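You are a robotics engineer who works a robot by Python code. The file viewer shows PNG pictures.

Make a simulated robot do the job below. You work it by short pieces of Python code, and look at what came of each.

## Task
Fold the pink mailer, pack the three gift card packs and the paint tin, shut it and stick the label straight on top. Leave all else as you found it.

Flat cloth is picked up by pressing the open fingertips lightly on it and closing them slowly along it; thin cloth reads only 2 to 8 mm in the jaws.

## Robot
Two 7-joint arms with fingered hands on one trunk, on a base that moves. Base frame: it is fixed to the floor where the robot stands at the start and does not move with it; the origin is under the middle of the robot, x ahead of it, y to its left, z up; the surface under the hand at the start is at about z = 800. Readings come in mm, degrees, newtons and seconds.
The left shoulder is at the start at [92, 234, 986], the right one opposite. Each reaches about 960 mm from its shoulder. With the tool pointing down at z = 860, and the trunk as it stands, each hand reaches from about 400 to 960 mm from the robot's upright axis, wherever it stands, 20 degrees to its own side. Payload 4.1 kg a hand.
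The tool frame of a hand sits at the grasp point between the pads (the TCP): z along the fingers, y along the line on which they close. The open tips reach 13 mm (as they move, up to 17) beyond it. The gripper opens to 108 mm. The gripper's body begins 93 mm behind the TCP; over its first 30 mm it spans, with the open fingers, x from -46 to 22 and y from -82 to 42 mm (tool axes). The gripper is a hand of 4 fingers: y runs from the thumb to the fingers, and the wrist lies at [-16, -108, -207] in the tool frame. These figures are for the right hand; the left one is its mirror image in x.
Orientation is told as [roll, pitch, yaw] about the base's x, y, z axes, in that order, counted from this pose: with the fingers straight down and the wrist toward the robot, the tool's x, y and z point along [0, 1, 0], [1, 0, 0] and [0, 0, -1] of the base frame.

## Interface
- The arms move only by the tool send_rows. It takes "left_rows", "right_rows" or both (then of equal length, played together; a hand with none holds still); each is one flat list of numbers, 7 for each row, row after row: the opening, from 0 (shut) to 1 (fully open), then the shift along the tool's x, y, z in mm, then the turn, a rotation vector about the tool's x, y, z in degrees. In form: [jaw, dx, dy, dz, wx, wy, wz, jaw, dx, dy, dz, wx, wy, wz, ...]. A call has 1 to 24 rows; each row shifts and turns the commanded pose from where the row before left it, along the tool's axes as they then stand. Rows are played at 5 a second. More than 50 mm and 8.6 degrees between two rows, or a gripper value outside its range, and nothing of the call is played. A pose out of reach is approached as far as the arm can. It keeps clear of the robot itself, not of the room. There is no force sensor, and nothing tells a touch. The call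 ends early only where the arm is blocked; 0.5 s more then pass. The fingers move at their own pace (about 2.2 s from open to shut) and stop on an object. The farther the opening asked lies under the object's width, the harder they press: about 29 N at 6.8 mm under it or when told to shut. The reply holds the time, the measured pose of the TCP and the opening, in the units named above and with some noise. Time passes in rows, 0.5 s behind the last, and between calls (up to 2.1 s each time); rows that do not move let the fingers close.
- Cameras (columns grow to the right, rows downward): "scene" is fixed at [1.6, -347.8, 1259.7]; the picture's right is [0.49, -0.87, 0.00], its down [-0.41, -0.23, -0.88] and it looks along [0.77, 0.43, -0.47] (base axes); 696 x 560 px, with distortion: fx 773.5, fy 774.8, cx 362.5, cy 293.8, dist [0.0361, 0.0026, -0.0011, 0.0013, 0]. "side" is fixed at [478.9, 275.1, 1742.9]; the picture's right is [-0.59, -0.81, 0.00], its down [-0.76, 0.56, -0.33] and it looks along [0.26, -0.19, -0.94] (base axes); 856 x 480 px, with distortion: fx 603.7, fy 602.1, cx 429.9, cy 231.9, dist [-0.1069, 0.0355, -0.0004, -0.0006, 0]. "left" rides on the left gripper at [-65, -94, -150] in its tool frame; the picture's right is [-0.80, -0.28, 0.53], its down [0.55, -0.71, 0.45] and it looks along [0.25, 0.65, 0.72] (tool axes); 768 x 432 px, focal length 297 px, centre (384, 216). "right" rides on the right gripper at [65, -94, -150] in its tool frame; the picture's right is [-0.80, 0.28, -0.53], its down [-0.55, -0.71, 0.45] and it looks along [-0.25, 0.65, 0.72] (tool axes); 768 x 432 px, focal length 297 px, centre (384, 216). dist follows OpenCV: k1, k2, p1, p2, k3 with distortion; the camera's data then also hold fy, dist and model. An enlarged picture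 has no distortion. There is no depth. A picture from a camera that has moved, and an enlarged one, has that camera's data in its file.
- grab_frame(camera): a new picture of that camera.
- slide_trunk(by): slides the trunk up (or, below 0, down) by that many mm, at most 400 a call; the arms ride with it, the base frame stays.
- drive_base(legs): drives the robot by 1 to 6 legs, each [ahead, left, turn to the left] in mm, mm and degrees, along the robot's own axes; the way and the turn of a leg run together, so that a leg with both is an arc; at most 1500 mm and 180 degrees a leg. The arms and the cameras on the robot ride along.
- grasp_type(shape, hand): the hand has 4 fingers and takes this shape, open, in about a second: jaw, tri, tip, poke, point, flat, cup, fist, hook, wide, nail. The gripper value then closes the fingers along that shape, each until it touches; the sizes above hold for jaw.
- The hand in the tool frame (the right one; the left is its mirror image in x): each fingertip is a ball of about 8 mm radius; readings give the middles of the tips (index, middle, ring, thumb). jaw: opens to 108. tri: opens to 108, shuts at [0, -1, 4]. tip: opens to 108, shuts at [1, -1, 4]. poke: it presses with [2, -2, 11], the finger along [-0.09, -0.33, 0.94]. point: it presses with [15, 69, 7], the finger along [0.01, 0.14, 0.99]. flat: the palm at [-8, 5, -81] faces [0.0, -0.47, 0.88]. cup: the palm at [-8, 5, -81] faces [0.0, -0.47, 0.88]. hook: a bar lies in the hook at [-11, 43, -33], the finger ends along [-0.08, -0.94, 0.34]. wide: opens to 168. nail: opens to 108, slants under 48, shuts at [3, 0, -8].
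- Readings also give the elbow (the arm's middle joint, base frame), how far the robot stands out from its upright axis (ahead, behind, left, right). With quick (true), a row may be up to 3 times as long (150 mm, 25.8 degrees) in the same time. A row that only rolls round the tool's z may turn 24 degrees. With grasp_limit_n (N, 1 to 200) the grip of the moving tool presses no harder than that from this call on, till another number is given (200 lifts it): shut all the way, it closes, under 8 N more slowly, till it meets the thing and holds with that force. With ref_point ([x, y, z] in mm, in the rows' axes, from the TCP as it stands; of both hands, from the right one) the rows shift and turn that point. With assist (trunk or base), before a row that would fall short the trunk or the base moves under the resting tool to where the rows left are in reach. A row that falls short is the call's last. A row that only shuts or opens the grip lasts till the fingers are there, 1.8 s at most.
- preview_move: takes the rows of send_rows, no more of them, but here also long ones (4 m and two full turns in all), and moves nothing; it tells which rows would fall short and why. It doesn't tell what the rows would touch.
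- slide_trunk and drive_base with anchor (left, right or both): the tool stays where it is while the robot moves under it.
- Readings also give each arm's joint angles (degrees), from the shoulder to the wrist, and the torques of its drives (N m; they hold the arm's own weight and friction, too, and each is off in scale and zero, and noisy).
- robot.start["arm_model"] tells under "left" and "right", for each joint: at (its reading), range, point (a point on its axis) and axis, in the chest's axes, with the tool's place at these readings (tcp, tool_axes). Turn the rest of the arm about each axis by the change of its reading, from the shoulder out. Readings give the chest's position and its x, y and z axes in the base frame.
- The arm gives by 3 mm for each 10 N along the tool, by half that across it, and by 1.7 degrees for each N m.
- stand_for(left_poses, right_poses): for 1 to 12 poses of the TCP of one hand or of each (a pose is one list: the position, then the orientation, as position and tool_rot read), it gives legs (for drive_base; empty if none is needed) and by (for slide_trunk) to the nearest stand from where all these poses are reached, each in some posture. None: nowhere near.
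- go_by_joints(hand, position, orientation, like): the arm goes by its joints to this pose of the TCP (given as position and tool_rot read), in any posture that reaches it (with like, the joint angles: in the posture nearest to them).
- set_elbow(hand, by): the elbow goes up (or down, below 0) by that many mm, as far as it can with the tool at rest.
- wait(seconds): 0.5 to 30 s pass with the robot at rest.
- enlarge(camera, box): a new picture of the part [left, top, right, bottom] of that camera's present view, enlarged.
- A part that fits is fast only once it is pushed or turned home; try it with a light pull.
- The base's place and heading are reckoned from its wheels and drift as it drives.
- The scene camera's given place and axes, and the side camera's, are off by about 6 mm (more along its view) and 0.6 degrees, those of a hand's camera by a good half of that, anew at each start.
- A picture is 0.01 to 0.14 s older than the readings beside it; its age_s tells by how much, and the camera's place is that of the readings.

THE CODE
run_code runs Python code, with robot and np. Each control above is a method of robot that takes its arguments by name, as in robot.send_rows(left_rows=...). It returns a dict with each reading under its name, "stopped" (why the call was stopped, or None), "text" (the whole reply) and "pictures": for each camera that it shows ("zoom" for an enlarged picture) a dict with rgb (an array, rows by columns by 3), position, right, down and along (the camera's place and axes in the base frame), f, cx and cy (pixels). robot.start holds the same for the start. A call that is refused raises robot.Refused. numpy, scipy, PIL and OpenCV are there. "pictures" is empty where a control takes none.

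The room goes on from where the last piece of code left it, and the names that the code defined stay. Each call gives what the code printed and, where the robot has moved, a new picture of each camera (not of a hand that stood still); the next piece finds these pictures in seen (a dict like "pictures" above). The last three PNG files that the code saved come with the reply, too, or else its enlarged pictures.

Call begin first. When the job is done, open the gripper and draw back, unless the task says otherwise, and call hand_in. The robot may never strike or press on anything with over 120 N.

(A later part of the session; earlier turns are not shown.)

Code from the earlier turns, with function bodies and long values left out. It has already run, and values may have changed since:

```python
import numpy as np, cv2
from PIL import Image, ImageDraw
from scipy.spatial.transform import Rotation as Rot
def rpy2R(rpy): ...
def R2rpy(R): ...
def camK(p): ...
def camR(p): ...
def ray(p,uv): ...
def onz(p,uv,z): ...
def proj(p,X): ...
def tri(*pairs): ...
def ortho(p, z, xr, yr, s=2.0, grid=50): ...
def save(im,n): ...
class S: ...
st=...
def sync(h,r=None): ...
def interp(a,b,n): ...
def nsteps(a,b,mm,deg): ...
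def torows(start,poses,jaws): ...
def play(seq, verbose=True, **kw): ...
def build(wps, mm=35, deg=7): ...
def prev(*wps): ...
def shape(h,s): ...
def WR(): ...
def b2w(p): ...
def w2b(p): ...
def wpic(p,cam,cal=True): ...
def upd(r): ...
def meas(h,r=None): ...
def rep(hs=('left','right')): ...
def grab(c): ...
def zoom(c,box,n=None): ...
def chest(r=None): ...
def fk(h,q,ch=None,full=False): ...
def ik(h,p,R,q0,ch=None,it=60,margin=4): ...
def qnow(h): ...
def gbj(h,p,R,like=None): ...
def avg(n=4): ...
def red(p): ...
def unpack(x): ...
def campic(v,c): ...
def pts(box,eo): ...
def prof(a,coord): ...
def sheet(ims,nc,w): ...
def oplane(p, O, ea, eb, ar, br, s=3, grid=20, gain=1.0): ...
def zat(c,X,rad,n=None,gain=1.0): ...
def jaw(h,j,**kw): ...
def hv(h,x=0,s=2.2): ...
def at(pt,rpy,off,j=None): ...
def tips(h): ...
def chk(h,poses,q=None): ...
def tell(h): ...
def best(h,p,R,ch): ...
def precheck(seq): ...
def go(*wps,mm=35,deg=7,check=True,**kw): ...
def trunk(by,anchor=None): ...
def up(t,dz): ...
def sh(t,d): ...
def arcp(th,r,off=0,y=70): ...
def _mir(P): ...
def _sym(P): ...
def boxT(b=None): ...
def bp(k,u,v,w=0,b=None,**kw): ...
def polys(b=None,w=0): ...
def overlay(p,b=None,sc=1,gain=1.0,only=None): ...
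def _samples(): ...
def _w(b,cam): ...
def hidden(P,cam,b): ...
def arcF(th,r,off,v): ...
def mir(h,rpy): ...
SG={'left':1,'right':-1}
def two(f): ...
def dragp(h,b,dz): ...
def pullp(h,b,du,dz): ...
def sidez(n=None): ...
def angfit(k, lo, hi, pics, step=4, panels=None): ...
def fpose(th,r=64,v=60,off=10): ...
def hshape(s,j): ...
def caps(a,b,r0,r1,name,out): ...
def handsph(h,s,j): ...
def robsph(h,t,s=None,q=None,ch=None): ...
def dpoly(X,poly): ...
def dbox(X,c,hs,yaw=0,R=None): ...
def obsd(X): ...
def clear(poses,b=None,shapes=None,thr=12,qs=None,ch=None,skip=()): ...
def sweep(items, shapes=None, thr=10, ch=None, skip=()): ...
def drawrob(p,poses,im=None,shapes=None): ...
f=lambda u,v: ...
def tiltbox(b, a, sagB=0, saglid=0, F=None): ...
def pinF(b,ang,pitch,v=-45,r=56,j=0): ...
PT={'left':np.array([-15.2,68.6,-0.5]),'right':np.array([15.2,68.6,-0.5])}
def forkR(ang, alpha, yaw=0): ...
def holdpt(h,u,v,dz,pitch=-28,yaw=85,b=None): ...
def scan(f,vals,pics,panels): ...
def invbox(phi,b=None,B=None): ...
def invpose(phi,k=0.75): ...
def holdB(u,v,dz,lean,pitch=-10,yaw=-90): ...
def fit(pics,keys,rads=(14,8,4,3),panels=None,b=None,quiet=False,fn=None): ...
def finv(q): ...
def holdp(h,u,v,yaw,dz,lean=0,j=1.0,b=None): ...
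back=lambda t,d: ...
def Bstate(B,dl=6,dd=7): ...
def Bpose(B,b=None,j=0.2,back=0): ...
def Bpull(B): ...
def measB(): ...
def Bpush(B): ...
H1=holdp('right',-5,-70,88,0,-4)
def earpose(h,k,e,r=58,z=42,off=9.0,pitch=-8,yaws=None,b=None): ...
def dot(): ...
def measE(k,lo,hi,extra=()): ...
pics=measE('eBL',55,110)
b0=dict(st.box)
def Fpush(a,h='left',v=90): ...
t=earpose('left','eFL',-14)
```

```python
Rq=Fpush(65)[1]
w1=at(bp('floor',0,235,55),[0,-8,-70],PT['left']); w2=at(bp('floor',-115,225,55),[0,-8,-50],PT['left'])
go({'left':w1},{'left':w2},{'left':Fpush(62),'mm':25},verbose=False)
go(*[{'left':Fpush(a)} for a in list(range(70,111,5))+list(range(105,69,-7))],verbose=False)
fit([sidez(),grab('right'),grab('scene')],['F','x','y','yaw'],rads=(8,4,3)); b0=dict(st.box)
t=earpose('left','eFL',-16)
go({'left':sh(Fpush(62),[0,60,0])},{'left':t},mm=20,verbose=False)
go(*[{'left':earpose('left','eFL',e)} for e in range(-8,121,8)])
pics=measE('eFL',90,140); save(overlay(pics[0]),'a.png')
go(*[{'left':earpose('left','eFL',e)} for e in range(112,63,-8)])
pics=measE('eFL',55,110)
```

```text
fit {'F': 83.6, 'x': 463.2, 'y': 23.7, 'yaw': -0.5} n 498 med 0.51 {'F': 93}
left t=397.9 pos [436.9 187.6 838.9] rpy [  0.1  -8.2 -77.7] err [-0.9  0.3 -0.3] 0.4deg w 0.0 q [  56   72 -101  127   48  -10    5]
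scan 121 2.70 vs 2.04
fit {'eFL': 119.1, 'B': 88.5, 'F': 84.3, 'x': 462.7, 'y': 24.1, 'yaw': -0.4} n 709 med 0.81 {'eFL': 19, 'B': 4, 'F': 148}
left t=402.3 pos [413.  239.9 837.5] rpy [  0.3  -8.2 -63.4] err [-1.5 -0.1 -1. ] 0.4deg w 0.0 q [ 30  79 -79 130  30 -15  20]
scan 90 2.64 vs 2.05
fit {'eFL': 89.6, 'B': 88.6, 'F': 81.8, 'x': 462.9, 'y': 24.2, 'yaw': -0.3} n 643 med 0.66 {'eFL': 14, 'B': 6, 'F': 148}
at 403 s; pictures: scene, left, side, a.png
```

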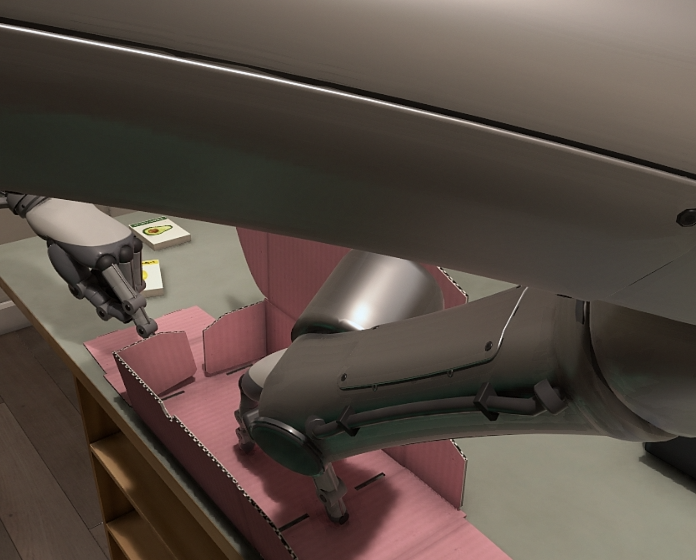

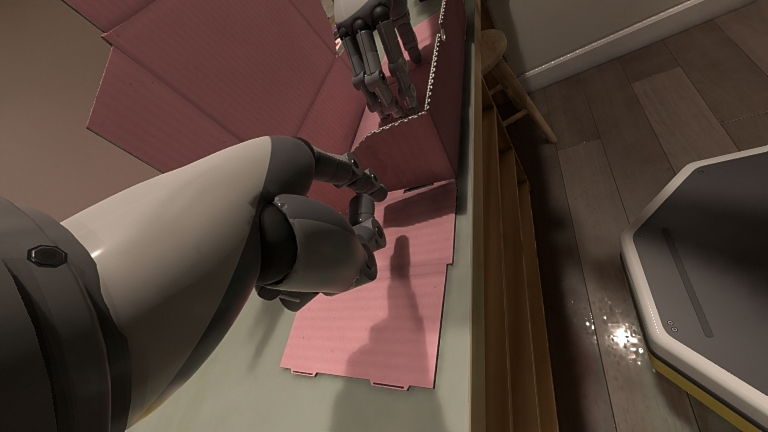

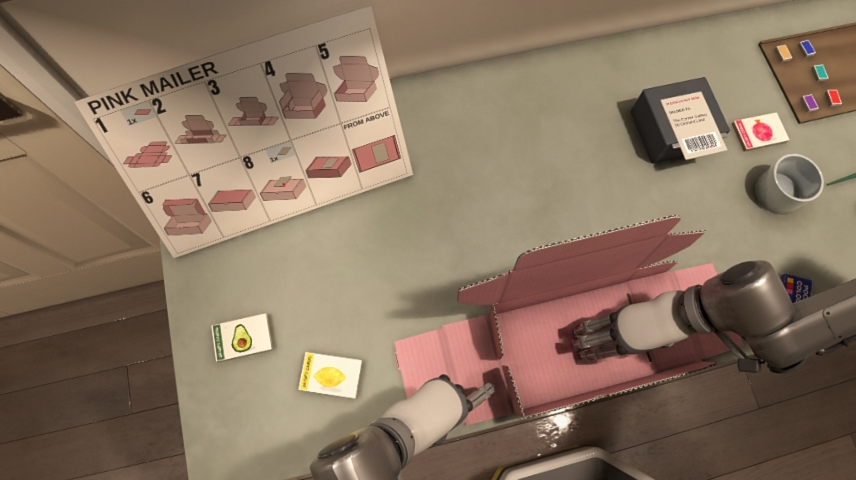

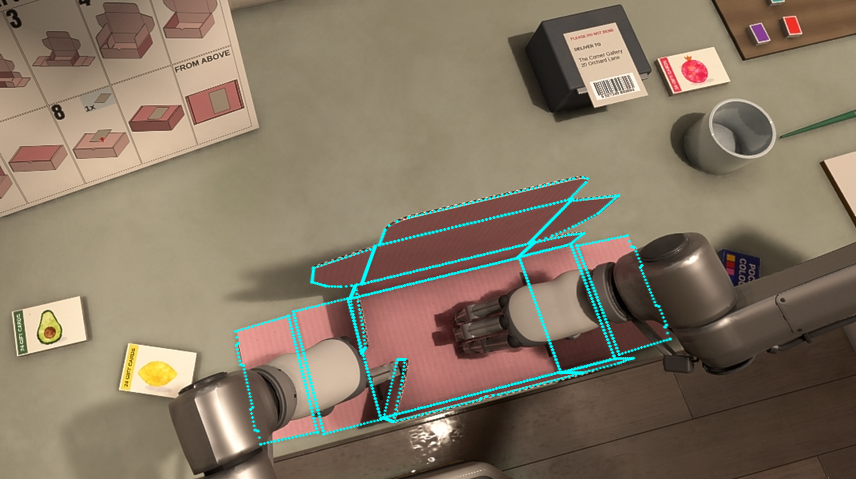

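```python
b0=dict(st.box)
def holdpt(h,u,v,dz,pitch=3,yaw=85,lean=0,b=None):
    b=b or st.box
    R=Rot.from_euler('y',lean,degrees=True).as_matrix()@rpy2R([0,pitch,b['yaw']-SG[h]*yaw])
    return at(bp('floor',u,v,b=b)*[1,1,0]+[0,0,802.7+7.5+dz],R,PT[h])
HL=holdpt('left',-12,-5,0,yaw=85,lean=-3)
for k in ('eBR','eFR'):
    it=[(e,{'right':earpose('right',k,e),'left':HL},{**b0,k:max(e,0),**({'eBR':85} if k=='eFR' else {})}) for e in (-14,0,15,30,45,60,75,90,105,120)]
    sweep(it,{'right':'point'},thr=10,skip=('table','floor'))
go({'left':up(st.cmd['left'],70),'right':up(st.cmd['right'],85)},mm=20,verbose=False)
t=earpose('right','eBR',-14)
mid=at(bp('floor',0,-250,100),[0,-8,85],PT['right'])
go({'right':mid,'left':up(HL,85)},verbose=False); shape('right','point')
go({'left':up(HL,5),'mm':20},{'left':up(HL,-5),'mm':4})
go({'right':sh(t,[0,-55,25])},{'right':sh(t,[0,-30,0])},{'right':t,'mm':15},verbose=False)
go(*[{'right':earpose('right','eBR',e)} for e in range(-8,121,8)],verbose=False)
go(*[{'right':earpose('right','eBR',e)} for e in range(112,63,-8)])
pics=measE('eBR',55,110); save(overlay(pics[0]),'a.png')
```

```text
r:indextip/eBR 0@120; r:index2/eBR 1@0
r:indextip/eFR -0@0; r:index2/eFR 0@0
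right point [[14.9, 69.7, -1.2], [-10.4, -7.9, -56.3], [-26.3, -10.5, -62.9], [11.1, 37.2, -28.8]]
left t=412.6 pos [459.2  88.6 812.7] rpy [  3.2   1.9 -85.1] err [-1.1 -0.3  3.9] 0.9deg w 0.0 q [ 56  54 -95 122  46 -32   7]
right t=420.8 pos [ 496.8 -197.4  833.6] rpy [ 0.2 -8.2 82.1] err [-0.2 -3.7 -0.9] 0.3deg w 0.0 q [  68   66 -118  105    4   14   50]
scan 74 2.80 vs 1.88
fit {'eBR': 72.4, 'B': 87.4, 'F': 80.9, 'x': 462.8, 'y': 23.2, 'yaw': -0.4} n 625 med 0.66 {'eBR': 18, 'B': 4, 'F': 103}
at 421 s; pictures: scene, right, left, side, a.png
```

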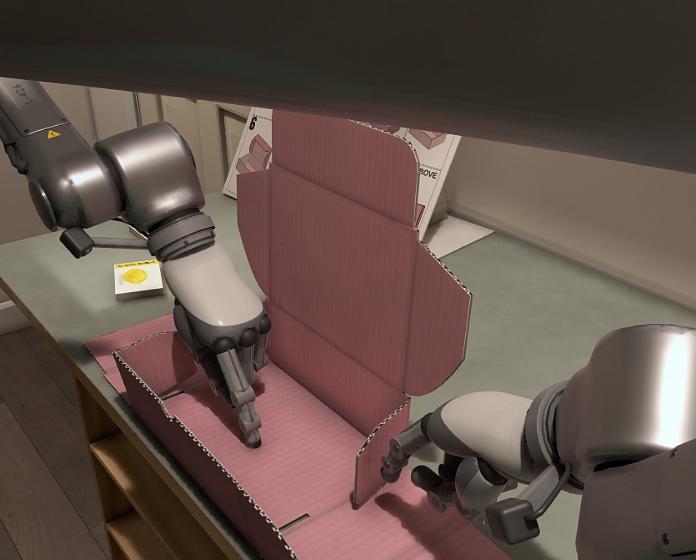

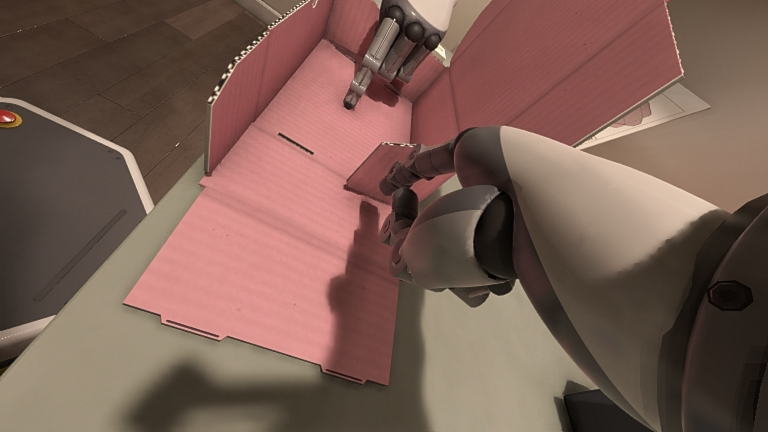

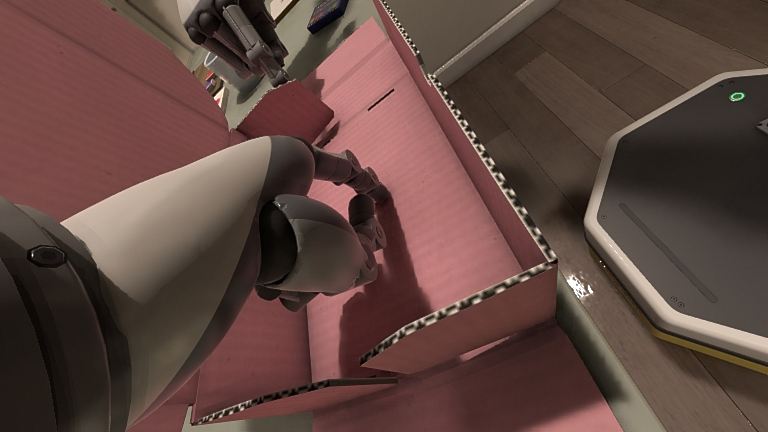

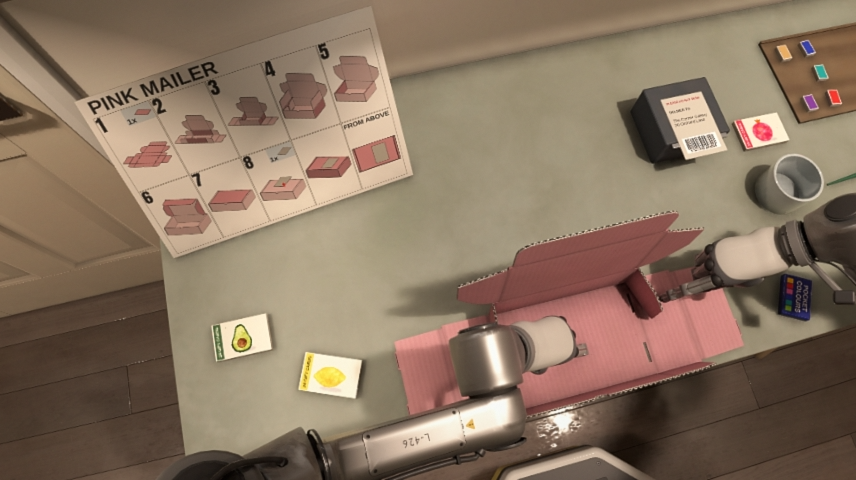

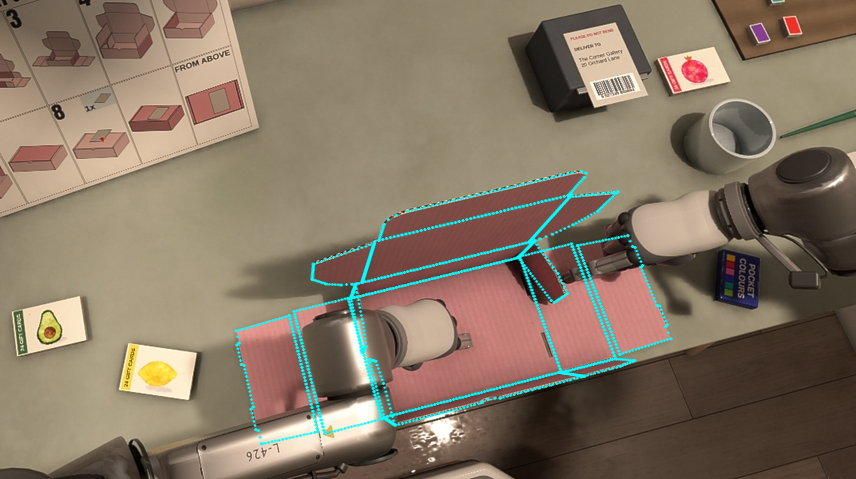

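```python
b0=dict(st.box)
go(*[{'right':earpose('right','eBR',e)} for e in list(range(72,133,8))+[134]],verbose=False)
go(*[{'right':earpose('right','eBR',e)} for e in range(126,63,-8)],verbose=False)
pics=measE('eBR',55,110); b0=dict(st.box)
w1=at(bp('floor',0,-235,55),[0,-8,70],PT['right']); w2=at(bp('floor',-115,-225,55),[0,-8,55],PT['right'])
t=earpose('right','eFR',-16)
go({'right':w1},{'right':w2},{'right':t,'mm':20},verbose=False)
go(*[{'right':earpose('right','eFR',e)} for e in list(range(-8,121,8))+[122]],verbose=False)
go(*[{'right':earpose('right','eFR',e)} for e in range(112,59,-8)])
pics=measE('eFR',55,110); save(overlay(pics[0]),'a.png')
```

```text
scan 84 2.59 vs 1.86
fit {'eBR': 82.2, 'B': 84.8, 'F': 80.8, 'x': 463.0, 'y': 23.1, 'yaw': -0.3} n 611 med 0.79 {'eBR': 14, 'B': 2, 'F': 93}
right t=434.1 pos [ 408.2 -195.   839. ] rpy [-0.1 -8.1 62.7] err [-0.9 -2.4 -1.5] 0.2deg w 103.8 q [ 33  75 -84 130  14 -19  36]
scan 80 2.48 vs 1.56
fit {'eFR': 81.9, 'B': 84.9, 'F': 80.1, 'x': 463.6, 'y': 23.2, 'yaw': -0.6} n 553 med 0.83 {'eFR': 11, 'B': 5, 'F': 64}
at 434 s; pictures: scene, right, left, side, a.png
```

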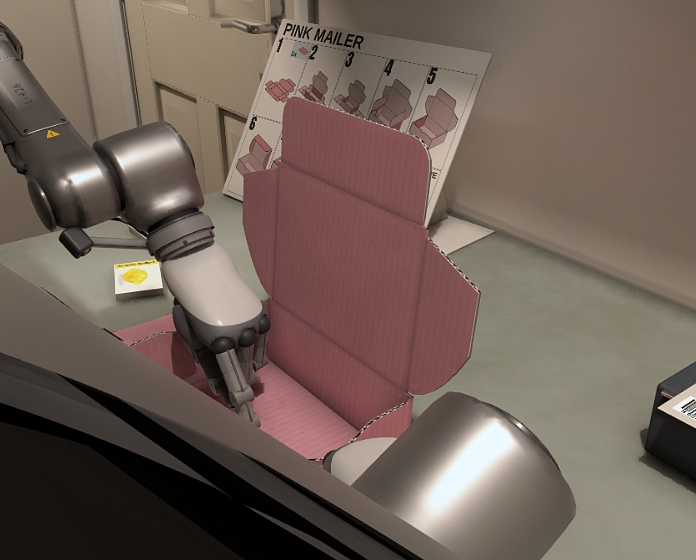

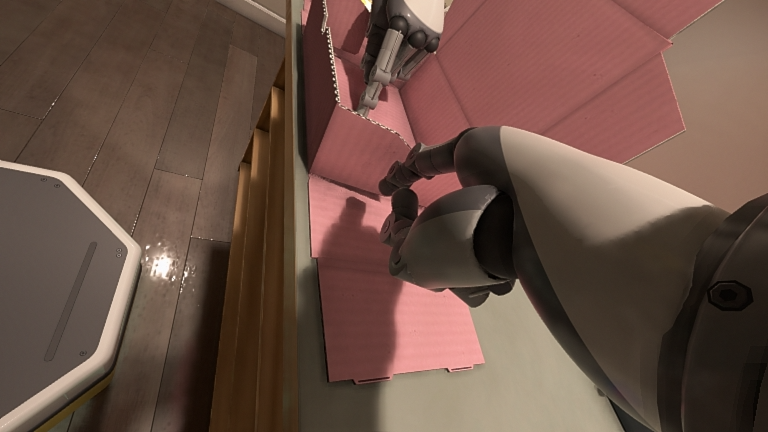

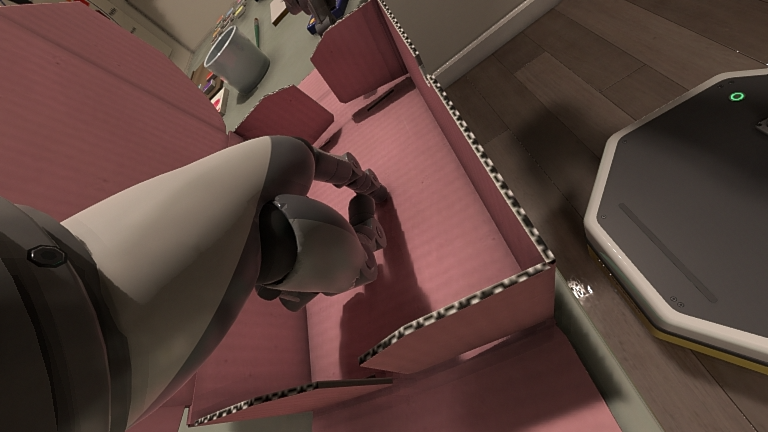

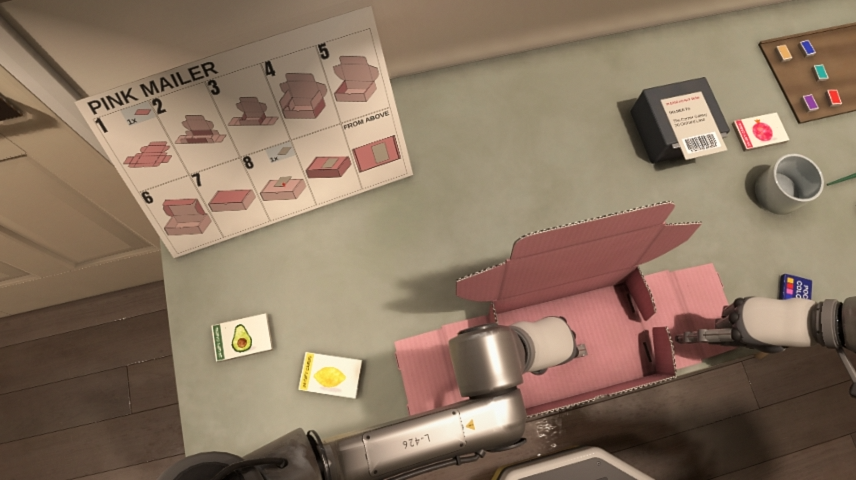

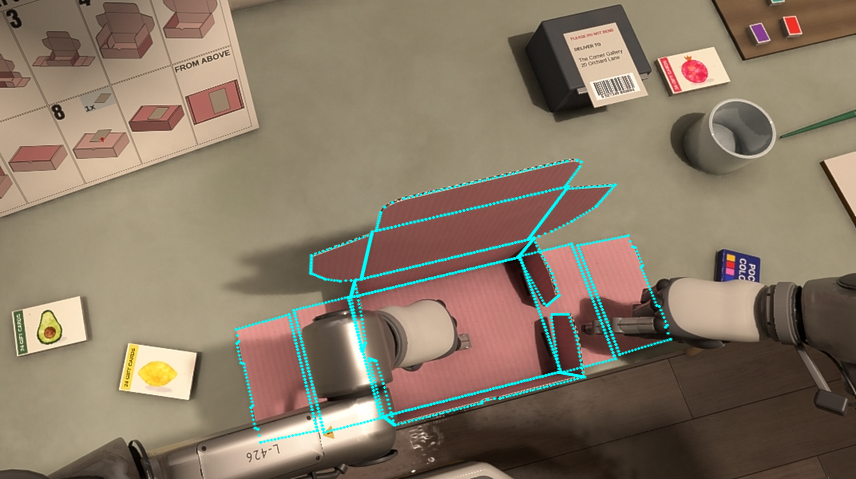

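```python
go({'right':sh(st.cmd['right'],[0,-70,50])},verbose=False); shape('right','nail'); jaw('right',0.44,verbose=False)
b0=dict(st.box)
go({'left':holdpt('left',-12,-5,4,yaw=85,lean=-3,b=b0),'mm':5},{'left':holdpt('left',-62,-5,4,yaw=88,lean=0,b=b0),'mm':15},{'left':holdpt('left',-68-37,-5,4,yaw=88,lean=0,b=b0),'mm':6})
st.box['x']-=37
go({'left':holdpt('left',-20,-5,5,yaw=85,lean=-3)},mm=15,verbose=False)
pics=[sidez(),grab('scene'),grab('left')]
fit(pics,['x','y','yaw','F','B'],rads=(12,6,4,3)); b0=dict(st.box)
HL=holdpt('left',-12,-5,0,yaw=85,lean=-3)
TBs={'left':np.array([2,-31.6,-9]),'right':np.array([-1,-31.6,-9])}
def sidelift(h,a,b=None):
    b=b or b0;sg=SG[h];k='o'+h[0].upper()
    u=np.interp(a,[0,9,25],[-65.5,-65.5,-52]);r=np.interp(a,[0,30,90],[134,136,139])
    yaw=np.interp(a,[0,9,40,90],[30,30,60,70]);pitch=np.interp(a,[0,40,90],[-22,-20,-12])
    return at(bp(k,u,sg*(118.2+r),-10,b=b,**{k:a}),[0,pitch,b['yaw']-sg*yaw],TBs[h],0.44)
it=[(a,{'right':sidelift('right',a),'left':HL},{**b0,'oR':a}) for a in (0,5,9,15,25,40,55,70,85,92)]
sweep(it,thr=10,skip=('floor',)); chk('right',[it[i][1]['right'] for i in (0,5,9)]); dot()
```

```text
right nail [[0.5, 60.3, 4.6], [-9.4, -5.0, -51.2], [-27.1, -7.9, -59.4], [-8.1, -55.3, 2.6]]
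left t=441.2 pos [372.1  87.5 818. ] rpy [ -0.1   3.  -88.4] err [ 0.  -0.7  0.7] 0.2deg w 0.0 q [ 50  55 -96 132  38 -39  11]
fit {'x': 428.4, 'y': 23.0, 'yaw': -0.7, 'F': 79.9, 'B': 85.1} n 444 med 0.48 {'F': 68, 'B': 5}
r:thumb2/iR -4@25; r:thumbtip/iR 0@0; l:indextip/table 3@0; r:indextip/iR 3@0; r:thumbtip/table 4@0; r:indextip/table 6@0; r:ring2/iR 8@70; r:ringtip/iR 8@70; r:thumb1/iR 8@25
right [ 387.7 -211.5  794.9] [ -0.  -22.   29.3] q [-18  49 -41 123 -22 -23  51] e 0.0 0.0 elbow [ -19.7 -511.9 1018.6] wrist [ 240.4 -312.6  946.2]
right [ 389.4 -176.8  883.8] [  0.  -20.   59.3] q [ 13  75 -66 133   0 -13  44] e 0.0 0.0 elbow [ 138.2 -597.1 1156.8] wrist [ 315.2 -333.4 1041.3]
right [385.5 -68.7 938.4] [  0.  -12.   69.3] q [  64   66 -109  140   -6  -28   69] e 0.0 0.0 elbow [ 331.4 -527.1 1241.9] wrist [ 348.  -213.7 1118.3]
at 442 s; pictures: scene, right, left, side
```

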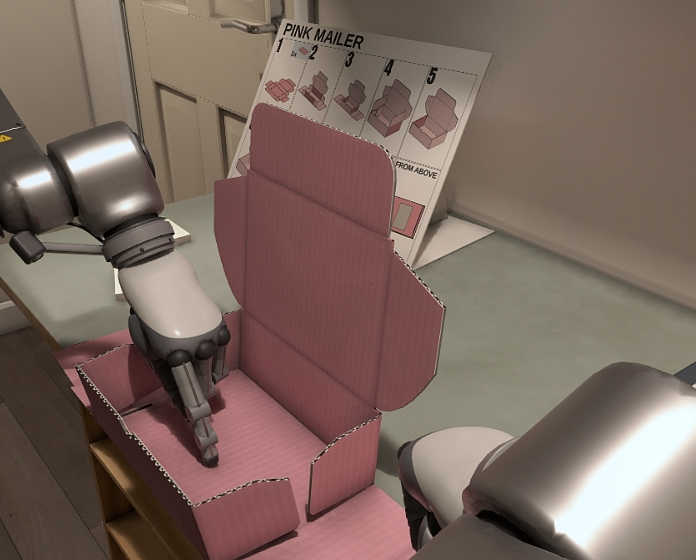

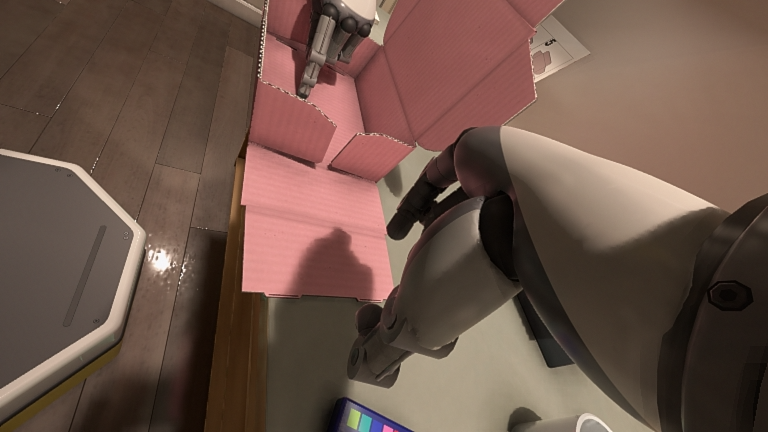

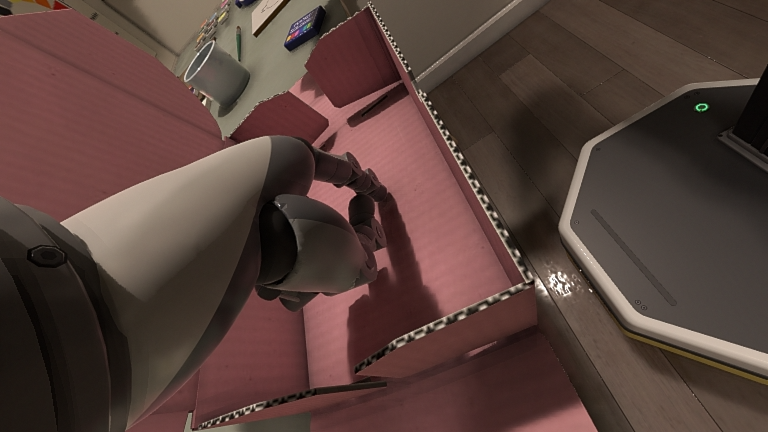

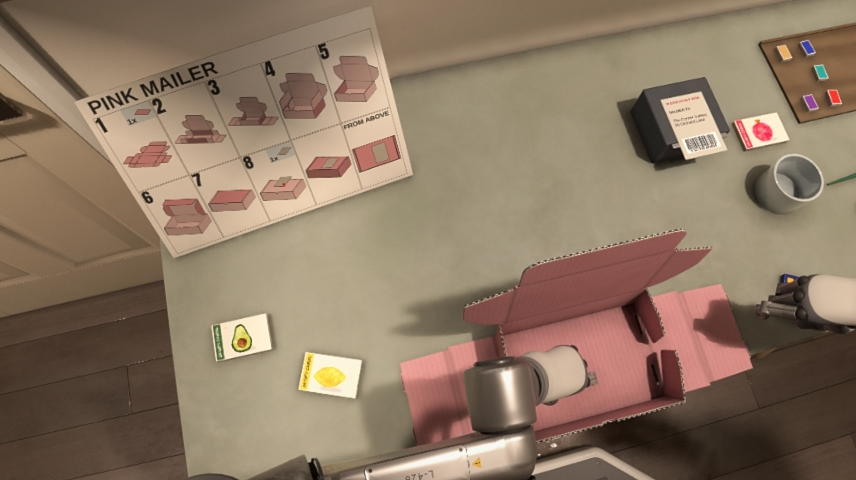

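```python
def sidelift(h,a,b=None):
    b=b or b0;sg=SG[h];k='o'+h[0].upper()
    u=np.interp(a,[0,12,45],[-66,-66,-56]);r=np.interp(a,[0,30,90],[136,139,139])
    yaw=np.interp(a,[0,9,45,90],[30,30,65,82]);pitch=np.interp(a,[0,40,90],[-22,-22,-14])
    return at(bp(k,u,sg*(118.2+r),-10,b=b,**{k:a}),[0,pitch,b['yaw']-sg*yaw],TBs[h],0.44)
sweep([(a,{'right':sidelift('right',a),'left':HL},{**b0,'oR':a}) for a in (0,5,9,15,25,40,55,70,85,90)],thr=8,skip=('floor',))
go({'left':up(HL,5)},{'left':up(HL,-6),'mm':4},verbose=False)
t=sidelift('right',0); pre=sh(t,[-28,-8,0])
go({'right':up(pre,70)},{'right':up(pre,0.5),'mm':15},{'right':up(t,0.3),'mm':7})
save(grab('right')['rgb'],'a.png')
go(*[{'right':sidelift('right',a)} for a in (2,4,6,9,12,16,20,25,30)])
```

```text
r:thumbtip/iR 0@0; r:thumb2/iR 3@25; l:indextip/table 3@0; r:indextip/iR 3@0; r:thumbtip/table 5@0; r:indextip/table 6@0
right t=447.8 pos [ 386.2 -212.7  795.1] rpy [ -0.1 -21.8  29.4] err [-1.   0.7 -0.1] 0.2deg w 48.2 q [-18  51 -42 122 -25 -22  56]
right t=450.0 pos [ 384.8 -197.   864.2] rpy [ -0.2 -22.1  49.6] err [-0.4 -2.8 -1.5] 0.3deg w 48.7 q [ -3  70 -53 131 -12 -14  52]
at 450 s; pictures: scene, right, left, side, a.png
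```

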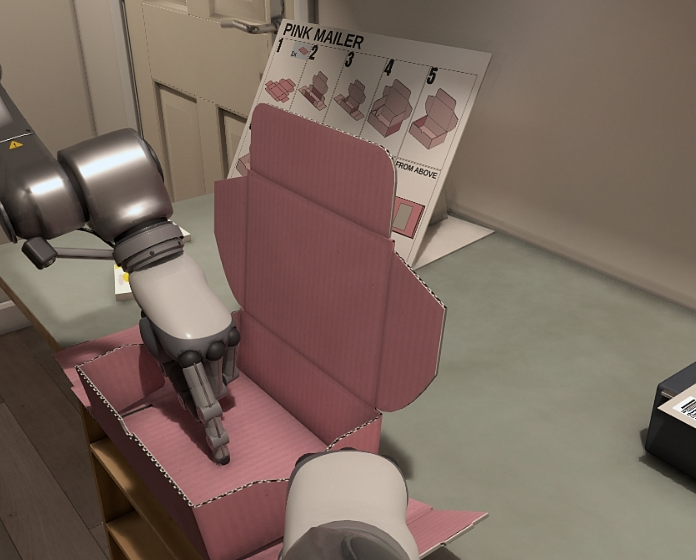

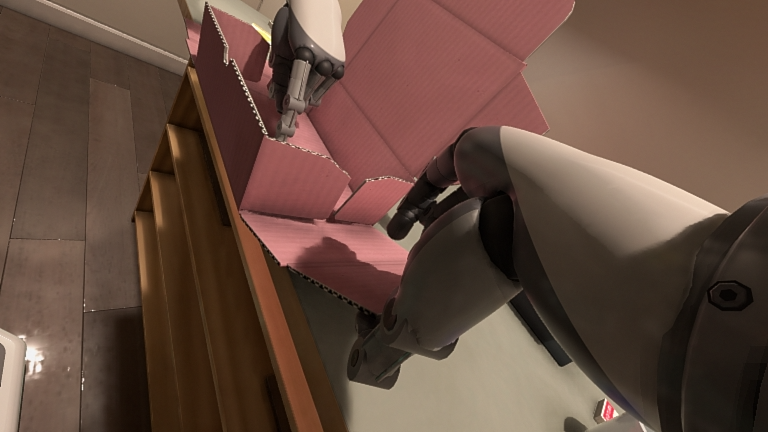

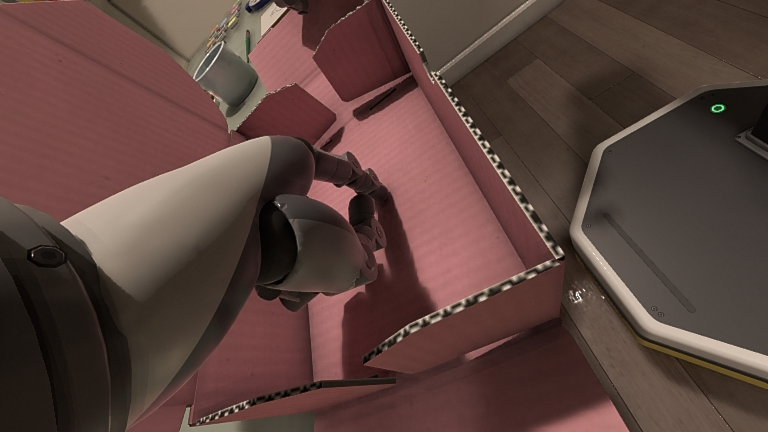

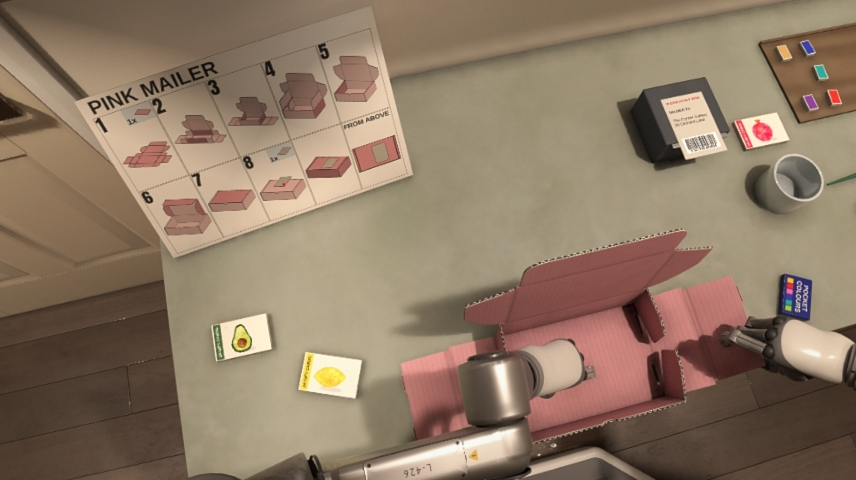

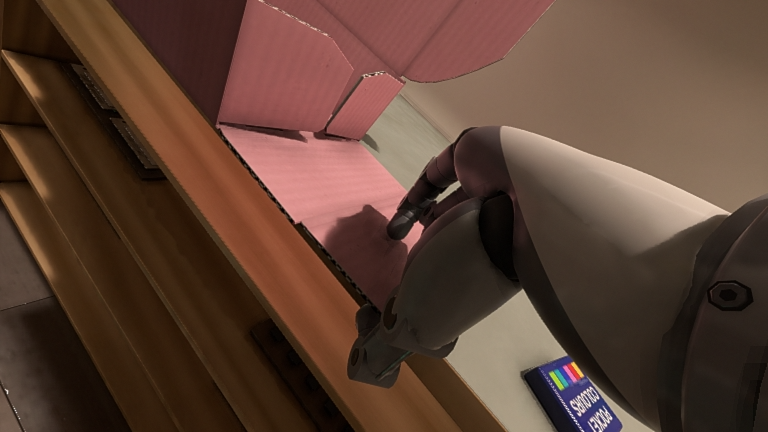

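```python
st.box.update(oR=25,rR=4,iR=4)
pics=[sidez(),grab('right'),grab('scene')]; fit(pics,['oR','rR','x','y','yaw'],rads=(12,6,4,3))
go(*[{'right':sidelift('right',a)} for a in list(range(35,86,5))+[88]])
st.box.update(oR=82)
pics=[sidez(),grab('right'),grab('scene'),grab('left')]; fit(pics,['oR','rR','x','y','yaw','F','B'],rads=(12,6,4,3)); save(overlay(pics[3]),'a.png')
```

```text
fit {'oR': 21.3, 'rR': 10.9, 'x': 428.4, 'y': 22.0, 'yaw': -0.7} n 404 med 0.52 {'oR': 13, 'rR': 0}
right t=452.9 pos [375.5 -78.6 938.6] rpy [ -0.1 -14.3  80.7] err [ 0.4 -1.9 -0.5] 0.2deg w 48.6 q [  60   70 -104  140   10  -17   44]
fit {'oR': 75.4, 'rR': 18.9, 'x': 427.9, 'y': 21.6, 'yaw': -0.7, 'F': 77.9, 'B': 85.1} n 490 med 0.89 {'oR': 53, 'rR': 3, 'F': 72, 'B': 3}
at 453 s; pictures: scene, right, left, side, a.png
```

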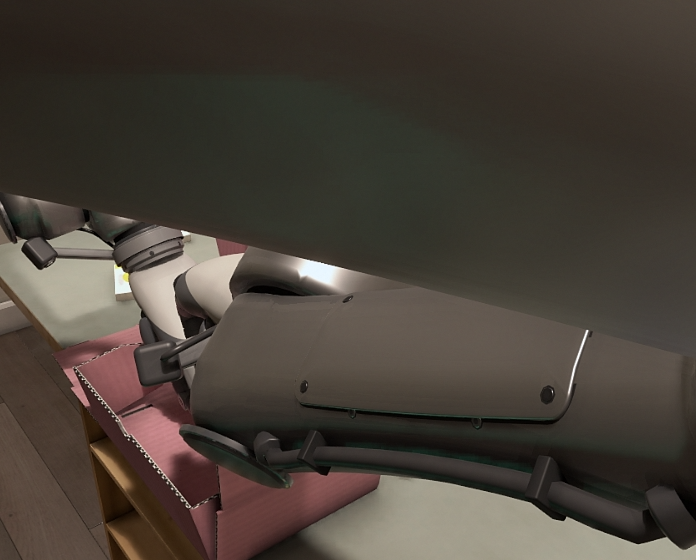

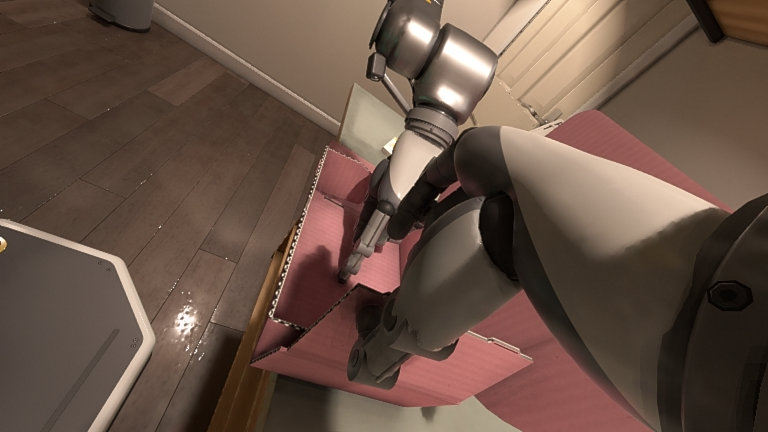

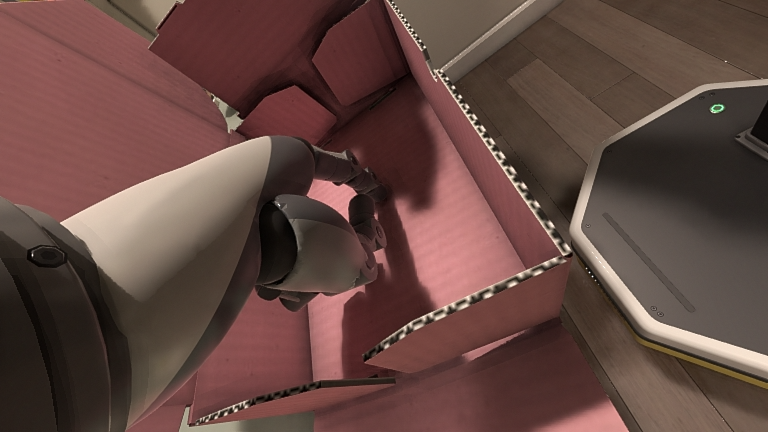

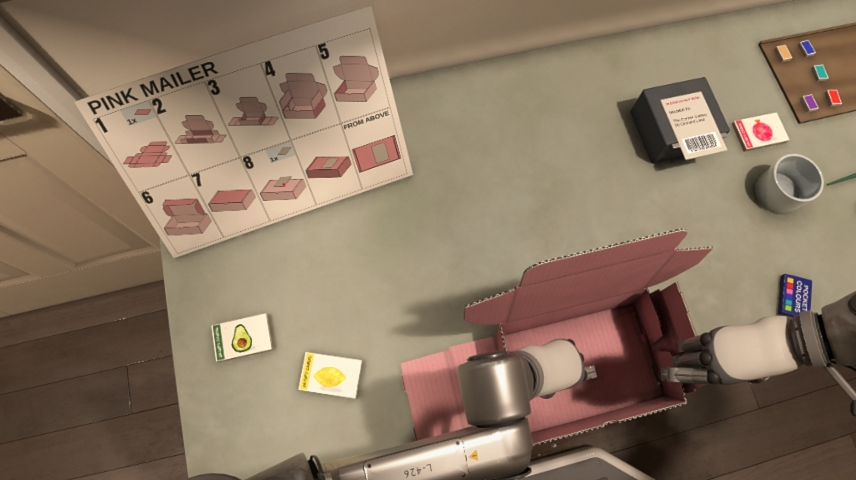

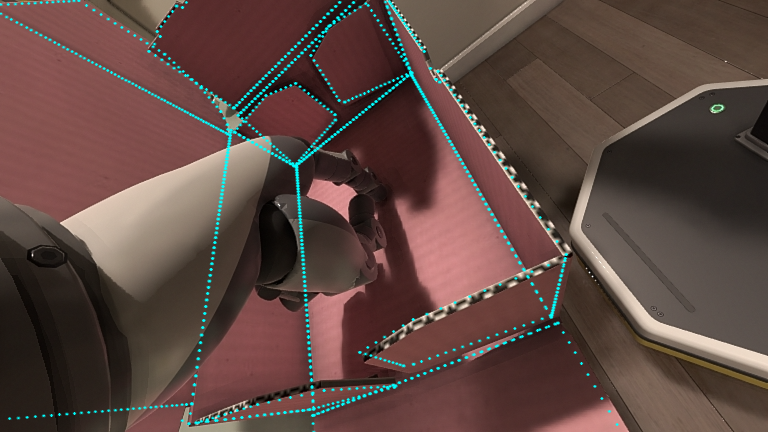

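```python
go(*[{'right':sidelift('right',a)} for a in range(82,45,-6)],verbose=False)
t=st.cmd['right']; go({'right':sh(t,[0,-30,25])},{'right':sh(t,[20,-90,60])},mm=15,verbose=False)
shape('right','jaw')
pics=[sidez(),grab('right'),grab('scene'),grab('left')]
st.box.update(rR=2,iR=1)
scan(lambda a:{**st.box,'oR':a},np.arange(20,80),pics,['oR','iR']); fit(pics,['oR','rR','x','y','yaw','F','B'],rads=(8,4,3)); b0=dict(st.box); save(overlay(pics[0]),'a.png')
def rollstate(h,o,psi,b=None):
    S=h[0].upper();r=min(psi*0.55,90);return {**(b or b0),'o'+S:o,'r'+S:r,'i'+S:psi-r}
def rollpose(h,o,psi,d=50,gap=0,u=-8,b=None,pitch=None,j=None):
    bb=rollstate(h,o,psi,b);S=h[0].upper();sg=SG[h]
    Pf=bp('i'+S,u,sg*(198.6+d),-9.3,b=bb)
    Rb=Rot.from_euler('z',bb['yaw'],degrees=True).as_matrix();c=np.array([bb['x'],bb['y'],bb['z']]);L=Rb.T@(Pf-c);s,z=sg*L[1],L[2]
    if pitch is None: pitch=np.interp(psi,[0,60,90,120,150],[-32,-30,-22,-7,0])
    if j is None:
        jj=((128.3+gap-s)/np.cos(np.radians(pitch))-16)/108
        j=float(np.clip(np.interp(psi,[0,40,85],[0.9,0.75,jj]) if psi<85 else jj,0,1))
    return at(Pf,[0,pitch,bb['yaw']-sg*90],[0,8+54*j,4],j)
path=[(o,0+ (o-40)*0.4) for o in (40,50,60,70,80)]+[(86,30),(90,45),(90,60),(90,75),(90,90),(90,105),(90,120),(90,135),(90,150),(90,165),(90,180)]
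sweep([((o,p),{'right':rollpose('right',o,p),'left':HL},rollstate('right',o,p,{**b0,'eFR':90,'eBR':90})) for o,p in path],thr=8,skip=('floor',))
chk('right',[rollpose('right',*path[i]) for i in (0,5,9,15)])
```

```text
right jaw [[8.0, 59.3, 3.2], [-9.3, 58.2, 4.6], [-27.8, 55.0, 3.2], [-7.6, -60.0, 1.4]]
scan 45 9.42 vs 4.44
fit {'oR': 43.2, 'rR': 5.7, 'x': 428.0, 'y': 21.7, 'yaw': -0.7, 'F': 77.9, 'B': 85.1} n 587 med 0.67 {'oR': 42, 'rR': 18, 'F': 58, 'B': 4}
r:middle2/iR -10@(50, 4.0); r:middletip/iR -9@(50, 4.0); r:ring2/iR -9@(40, 0.0); r:ringtip/iR -9@(40, 0.0); r:index2/iR -2@(40, 0.0); r:indextip/iR -1@(40, 0.0); r:thumbtip/oR 1@(90, 120); r:thumb2/oR 1@(90, 150); r:thumbtip/rR 3@(90, 120); r:thumb2/rR 3@(90, 120); l:indextip/table 3@(40, 0.0); r:indextip/eFR 4@(90, 180); r:ringtip/eBR 5@(90, 180); r:thumbtip/eFR 5@(90, 165); r:middletip/eBR 5@(90, 180); r:thumb2/eFR 6@(90, 150); r:middletip/eFR 7@(90, 180); r:index2/eFR 8@(90, 180); r:indextip/oR 8@(90, 180); r:middletip/oR 8@(90, 180); r:ringtip/oR 8@(90, 180)
right [ 416.5 -252.4  851.5] [  0.  -32.   89.3] q [ 32  74 -83  97  -8  47  43] e 0.0 0.0 elbow [ 204.2 -584.7 1183. ] wrist [ 430.2 -454.1  969.6]
right [ 418.  -131.7  907.9] [  0.  -31.   89.3] q [ 40  71 -85 112 -12  28  55] e 0.0 0.0 elbow [ 247.2 -566.5 1184.3] wrist [ 431.8 -331.3 1029.5]
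right [418.8 -75.2 879. ] [  0.  -22.   89.3] q [ 52  62 -97 113 -20  13  67] e 0.0 0.0 elbow [ 311.6 -525.8 1184.9] wrist [ 432.8 -253.3 1030.3]
right [418.5 -93.2 828.5] [ 0.   0.  89.3] q [  78   51 -128  112  -23   -2   84] e 0.0 0.0 elbow [ 407.9 -441.  1269.2] wrist [ 433.4 -201.6 1035.4]
at 458 s; pictures: scene, right, left, side, a.png
```

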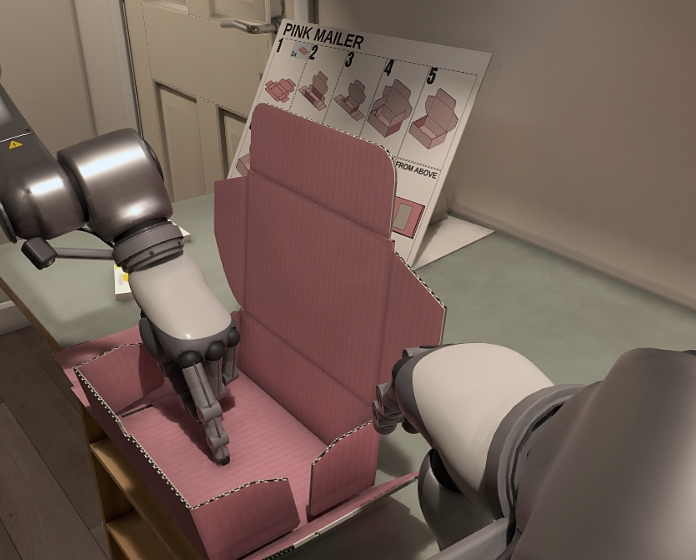

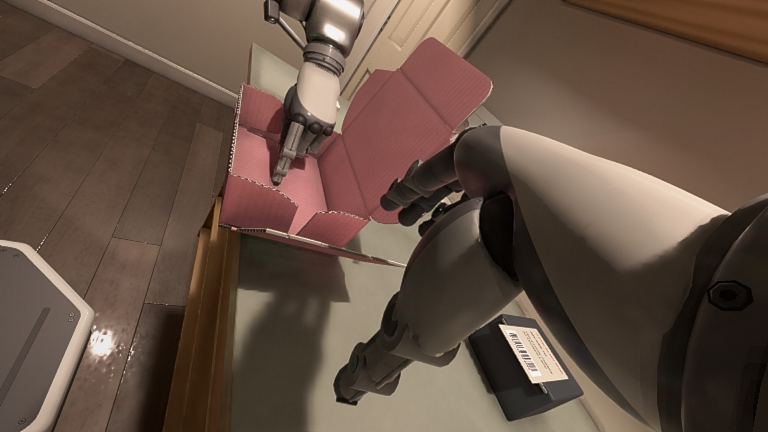

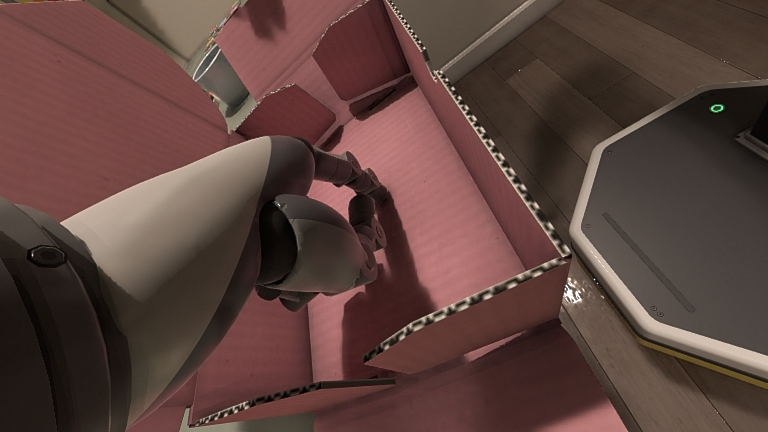

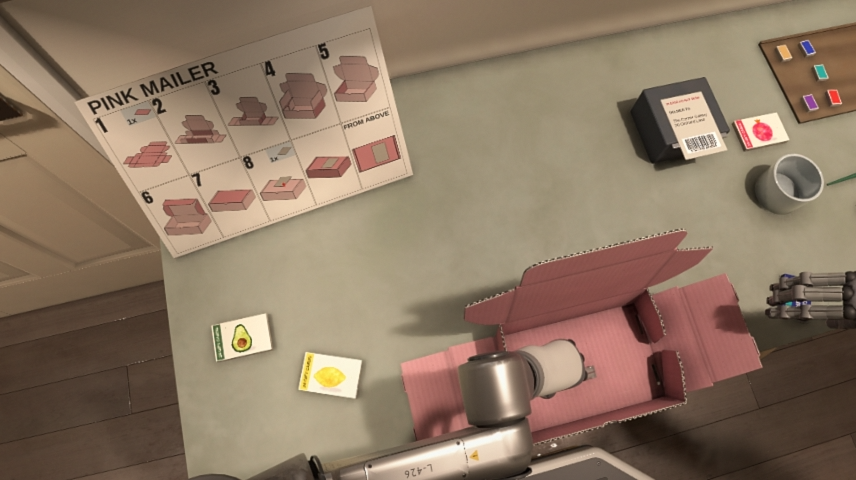

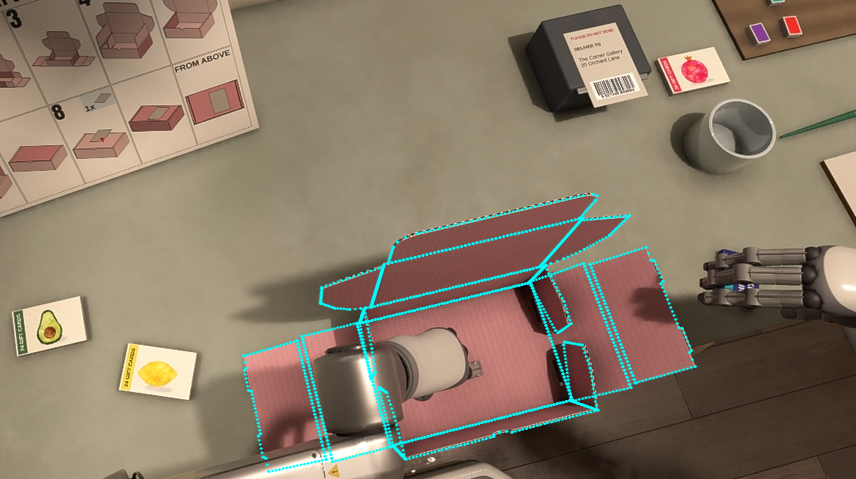

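```python
def rp(h,o,psi,**k):
    x=o+psi
    d=np.interp(x,[45,110,160,270],[58,56,50,48]);pitch=np.interp(x,[45,100,150,180,210,240],[-45,-36,-30,-22,-7,0])
    j=float(np.interp(x,[45,110,150],[0.6,0.75,0.7])) if psi<=60 else None
    return rollpose(h,o,psi,d=d,pitch=pitch,j=j,**k)
pathA=[(30,5),(36,5),(43,7),(50,10),(57,14),(64,18),(71,22),(78,25),(84,30),(88,36),(90,45),(90,53),(90,60)]
sweep([((o,p),{'right':rp('right',o,p),'left':HL},rollstate('right',max(o,43),p,{**b0,'eFR':90,'eBR':90})) for o,p in pathA],thr=8,skip=('floor',))
t=rp('right',*pathA[0])
go({'right':sh(t,[0,-35,45])},{'right':sh(t,[0,-25,0]),'mm':20},{'right':t,'mm':15},verbose=False)
go(*[{'right':rp('right',o,p)} for o,p in pathA[1:]],mm=12)
st.box=rollstate('right',88,60,{**b0,'eFR':90,'eBR':90})
pics=[sidez(),grab('right'),grab('scene'),grab('left')]; fit(pics,['oR','rR','iR','x','y','yaw','F','B'],rads=(12,6,4,3)); save(overlay(pics[3]),'a.png')
```

```text
r:middletip/iR -6@(43, 7); r:middle2/iR -6@(43, 7); r:ringtip/iR -3@(43, 7); r:ring2/iR -3@(43, 7); r:indextip/iR 0@(90, 60); r:index2/iR 2@(43, 7); l:indextip/table 3@(30, 5); r:thumbtip/table 4@(30, 5)
right t=465.8 pos [417.4 -95.8 895.7] rpy [  0.  -30.3  89.3] err [-1.1 -1.4  0.9] 0.3deg w 76.5 q [ 39  65 -82 112 -21  24  64]
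fit {'oR': 89.4, 'rR': 38.3, 'iR': 21.2, 'x': 428.4, 'y': 21.3, 'yaw': -0.6, 'F': 77.0, 'B': 85.1} n 394 med 0.65 {'oR': 11, 'rR': 9, 'iR': 24, 'F': 29, 'B': 3}
at 466 s; pictures: scene, right, side, a.png
```

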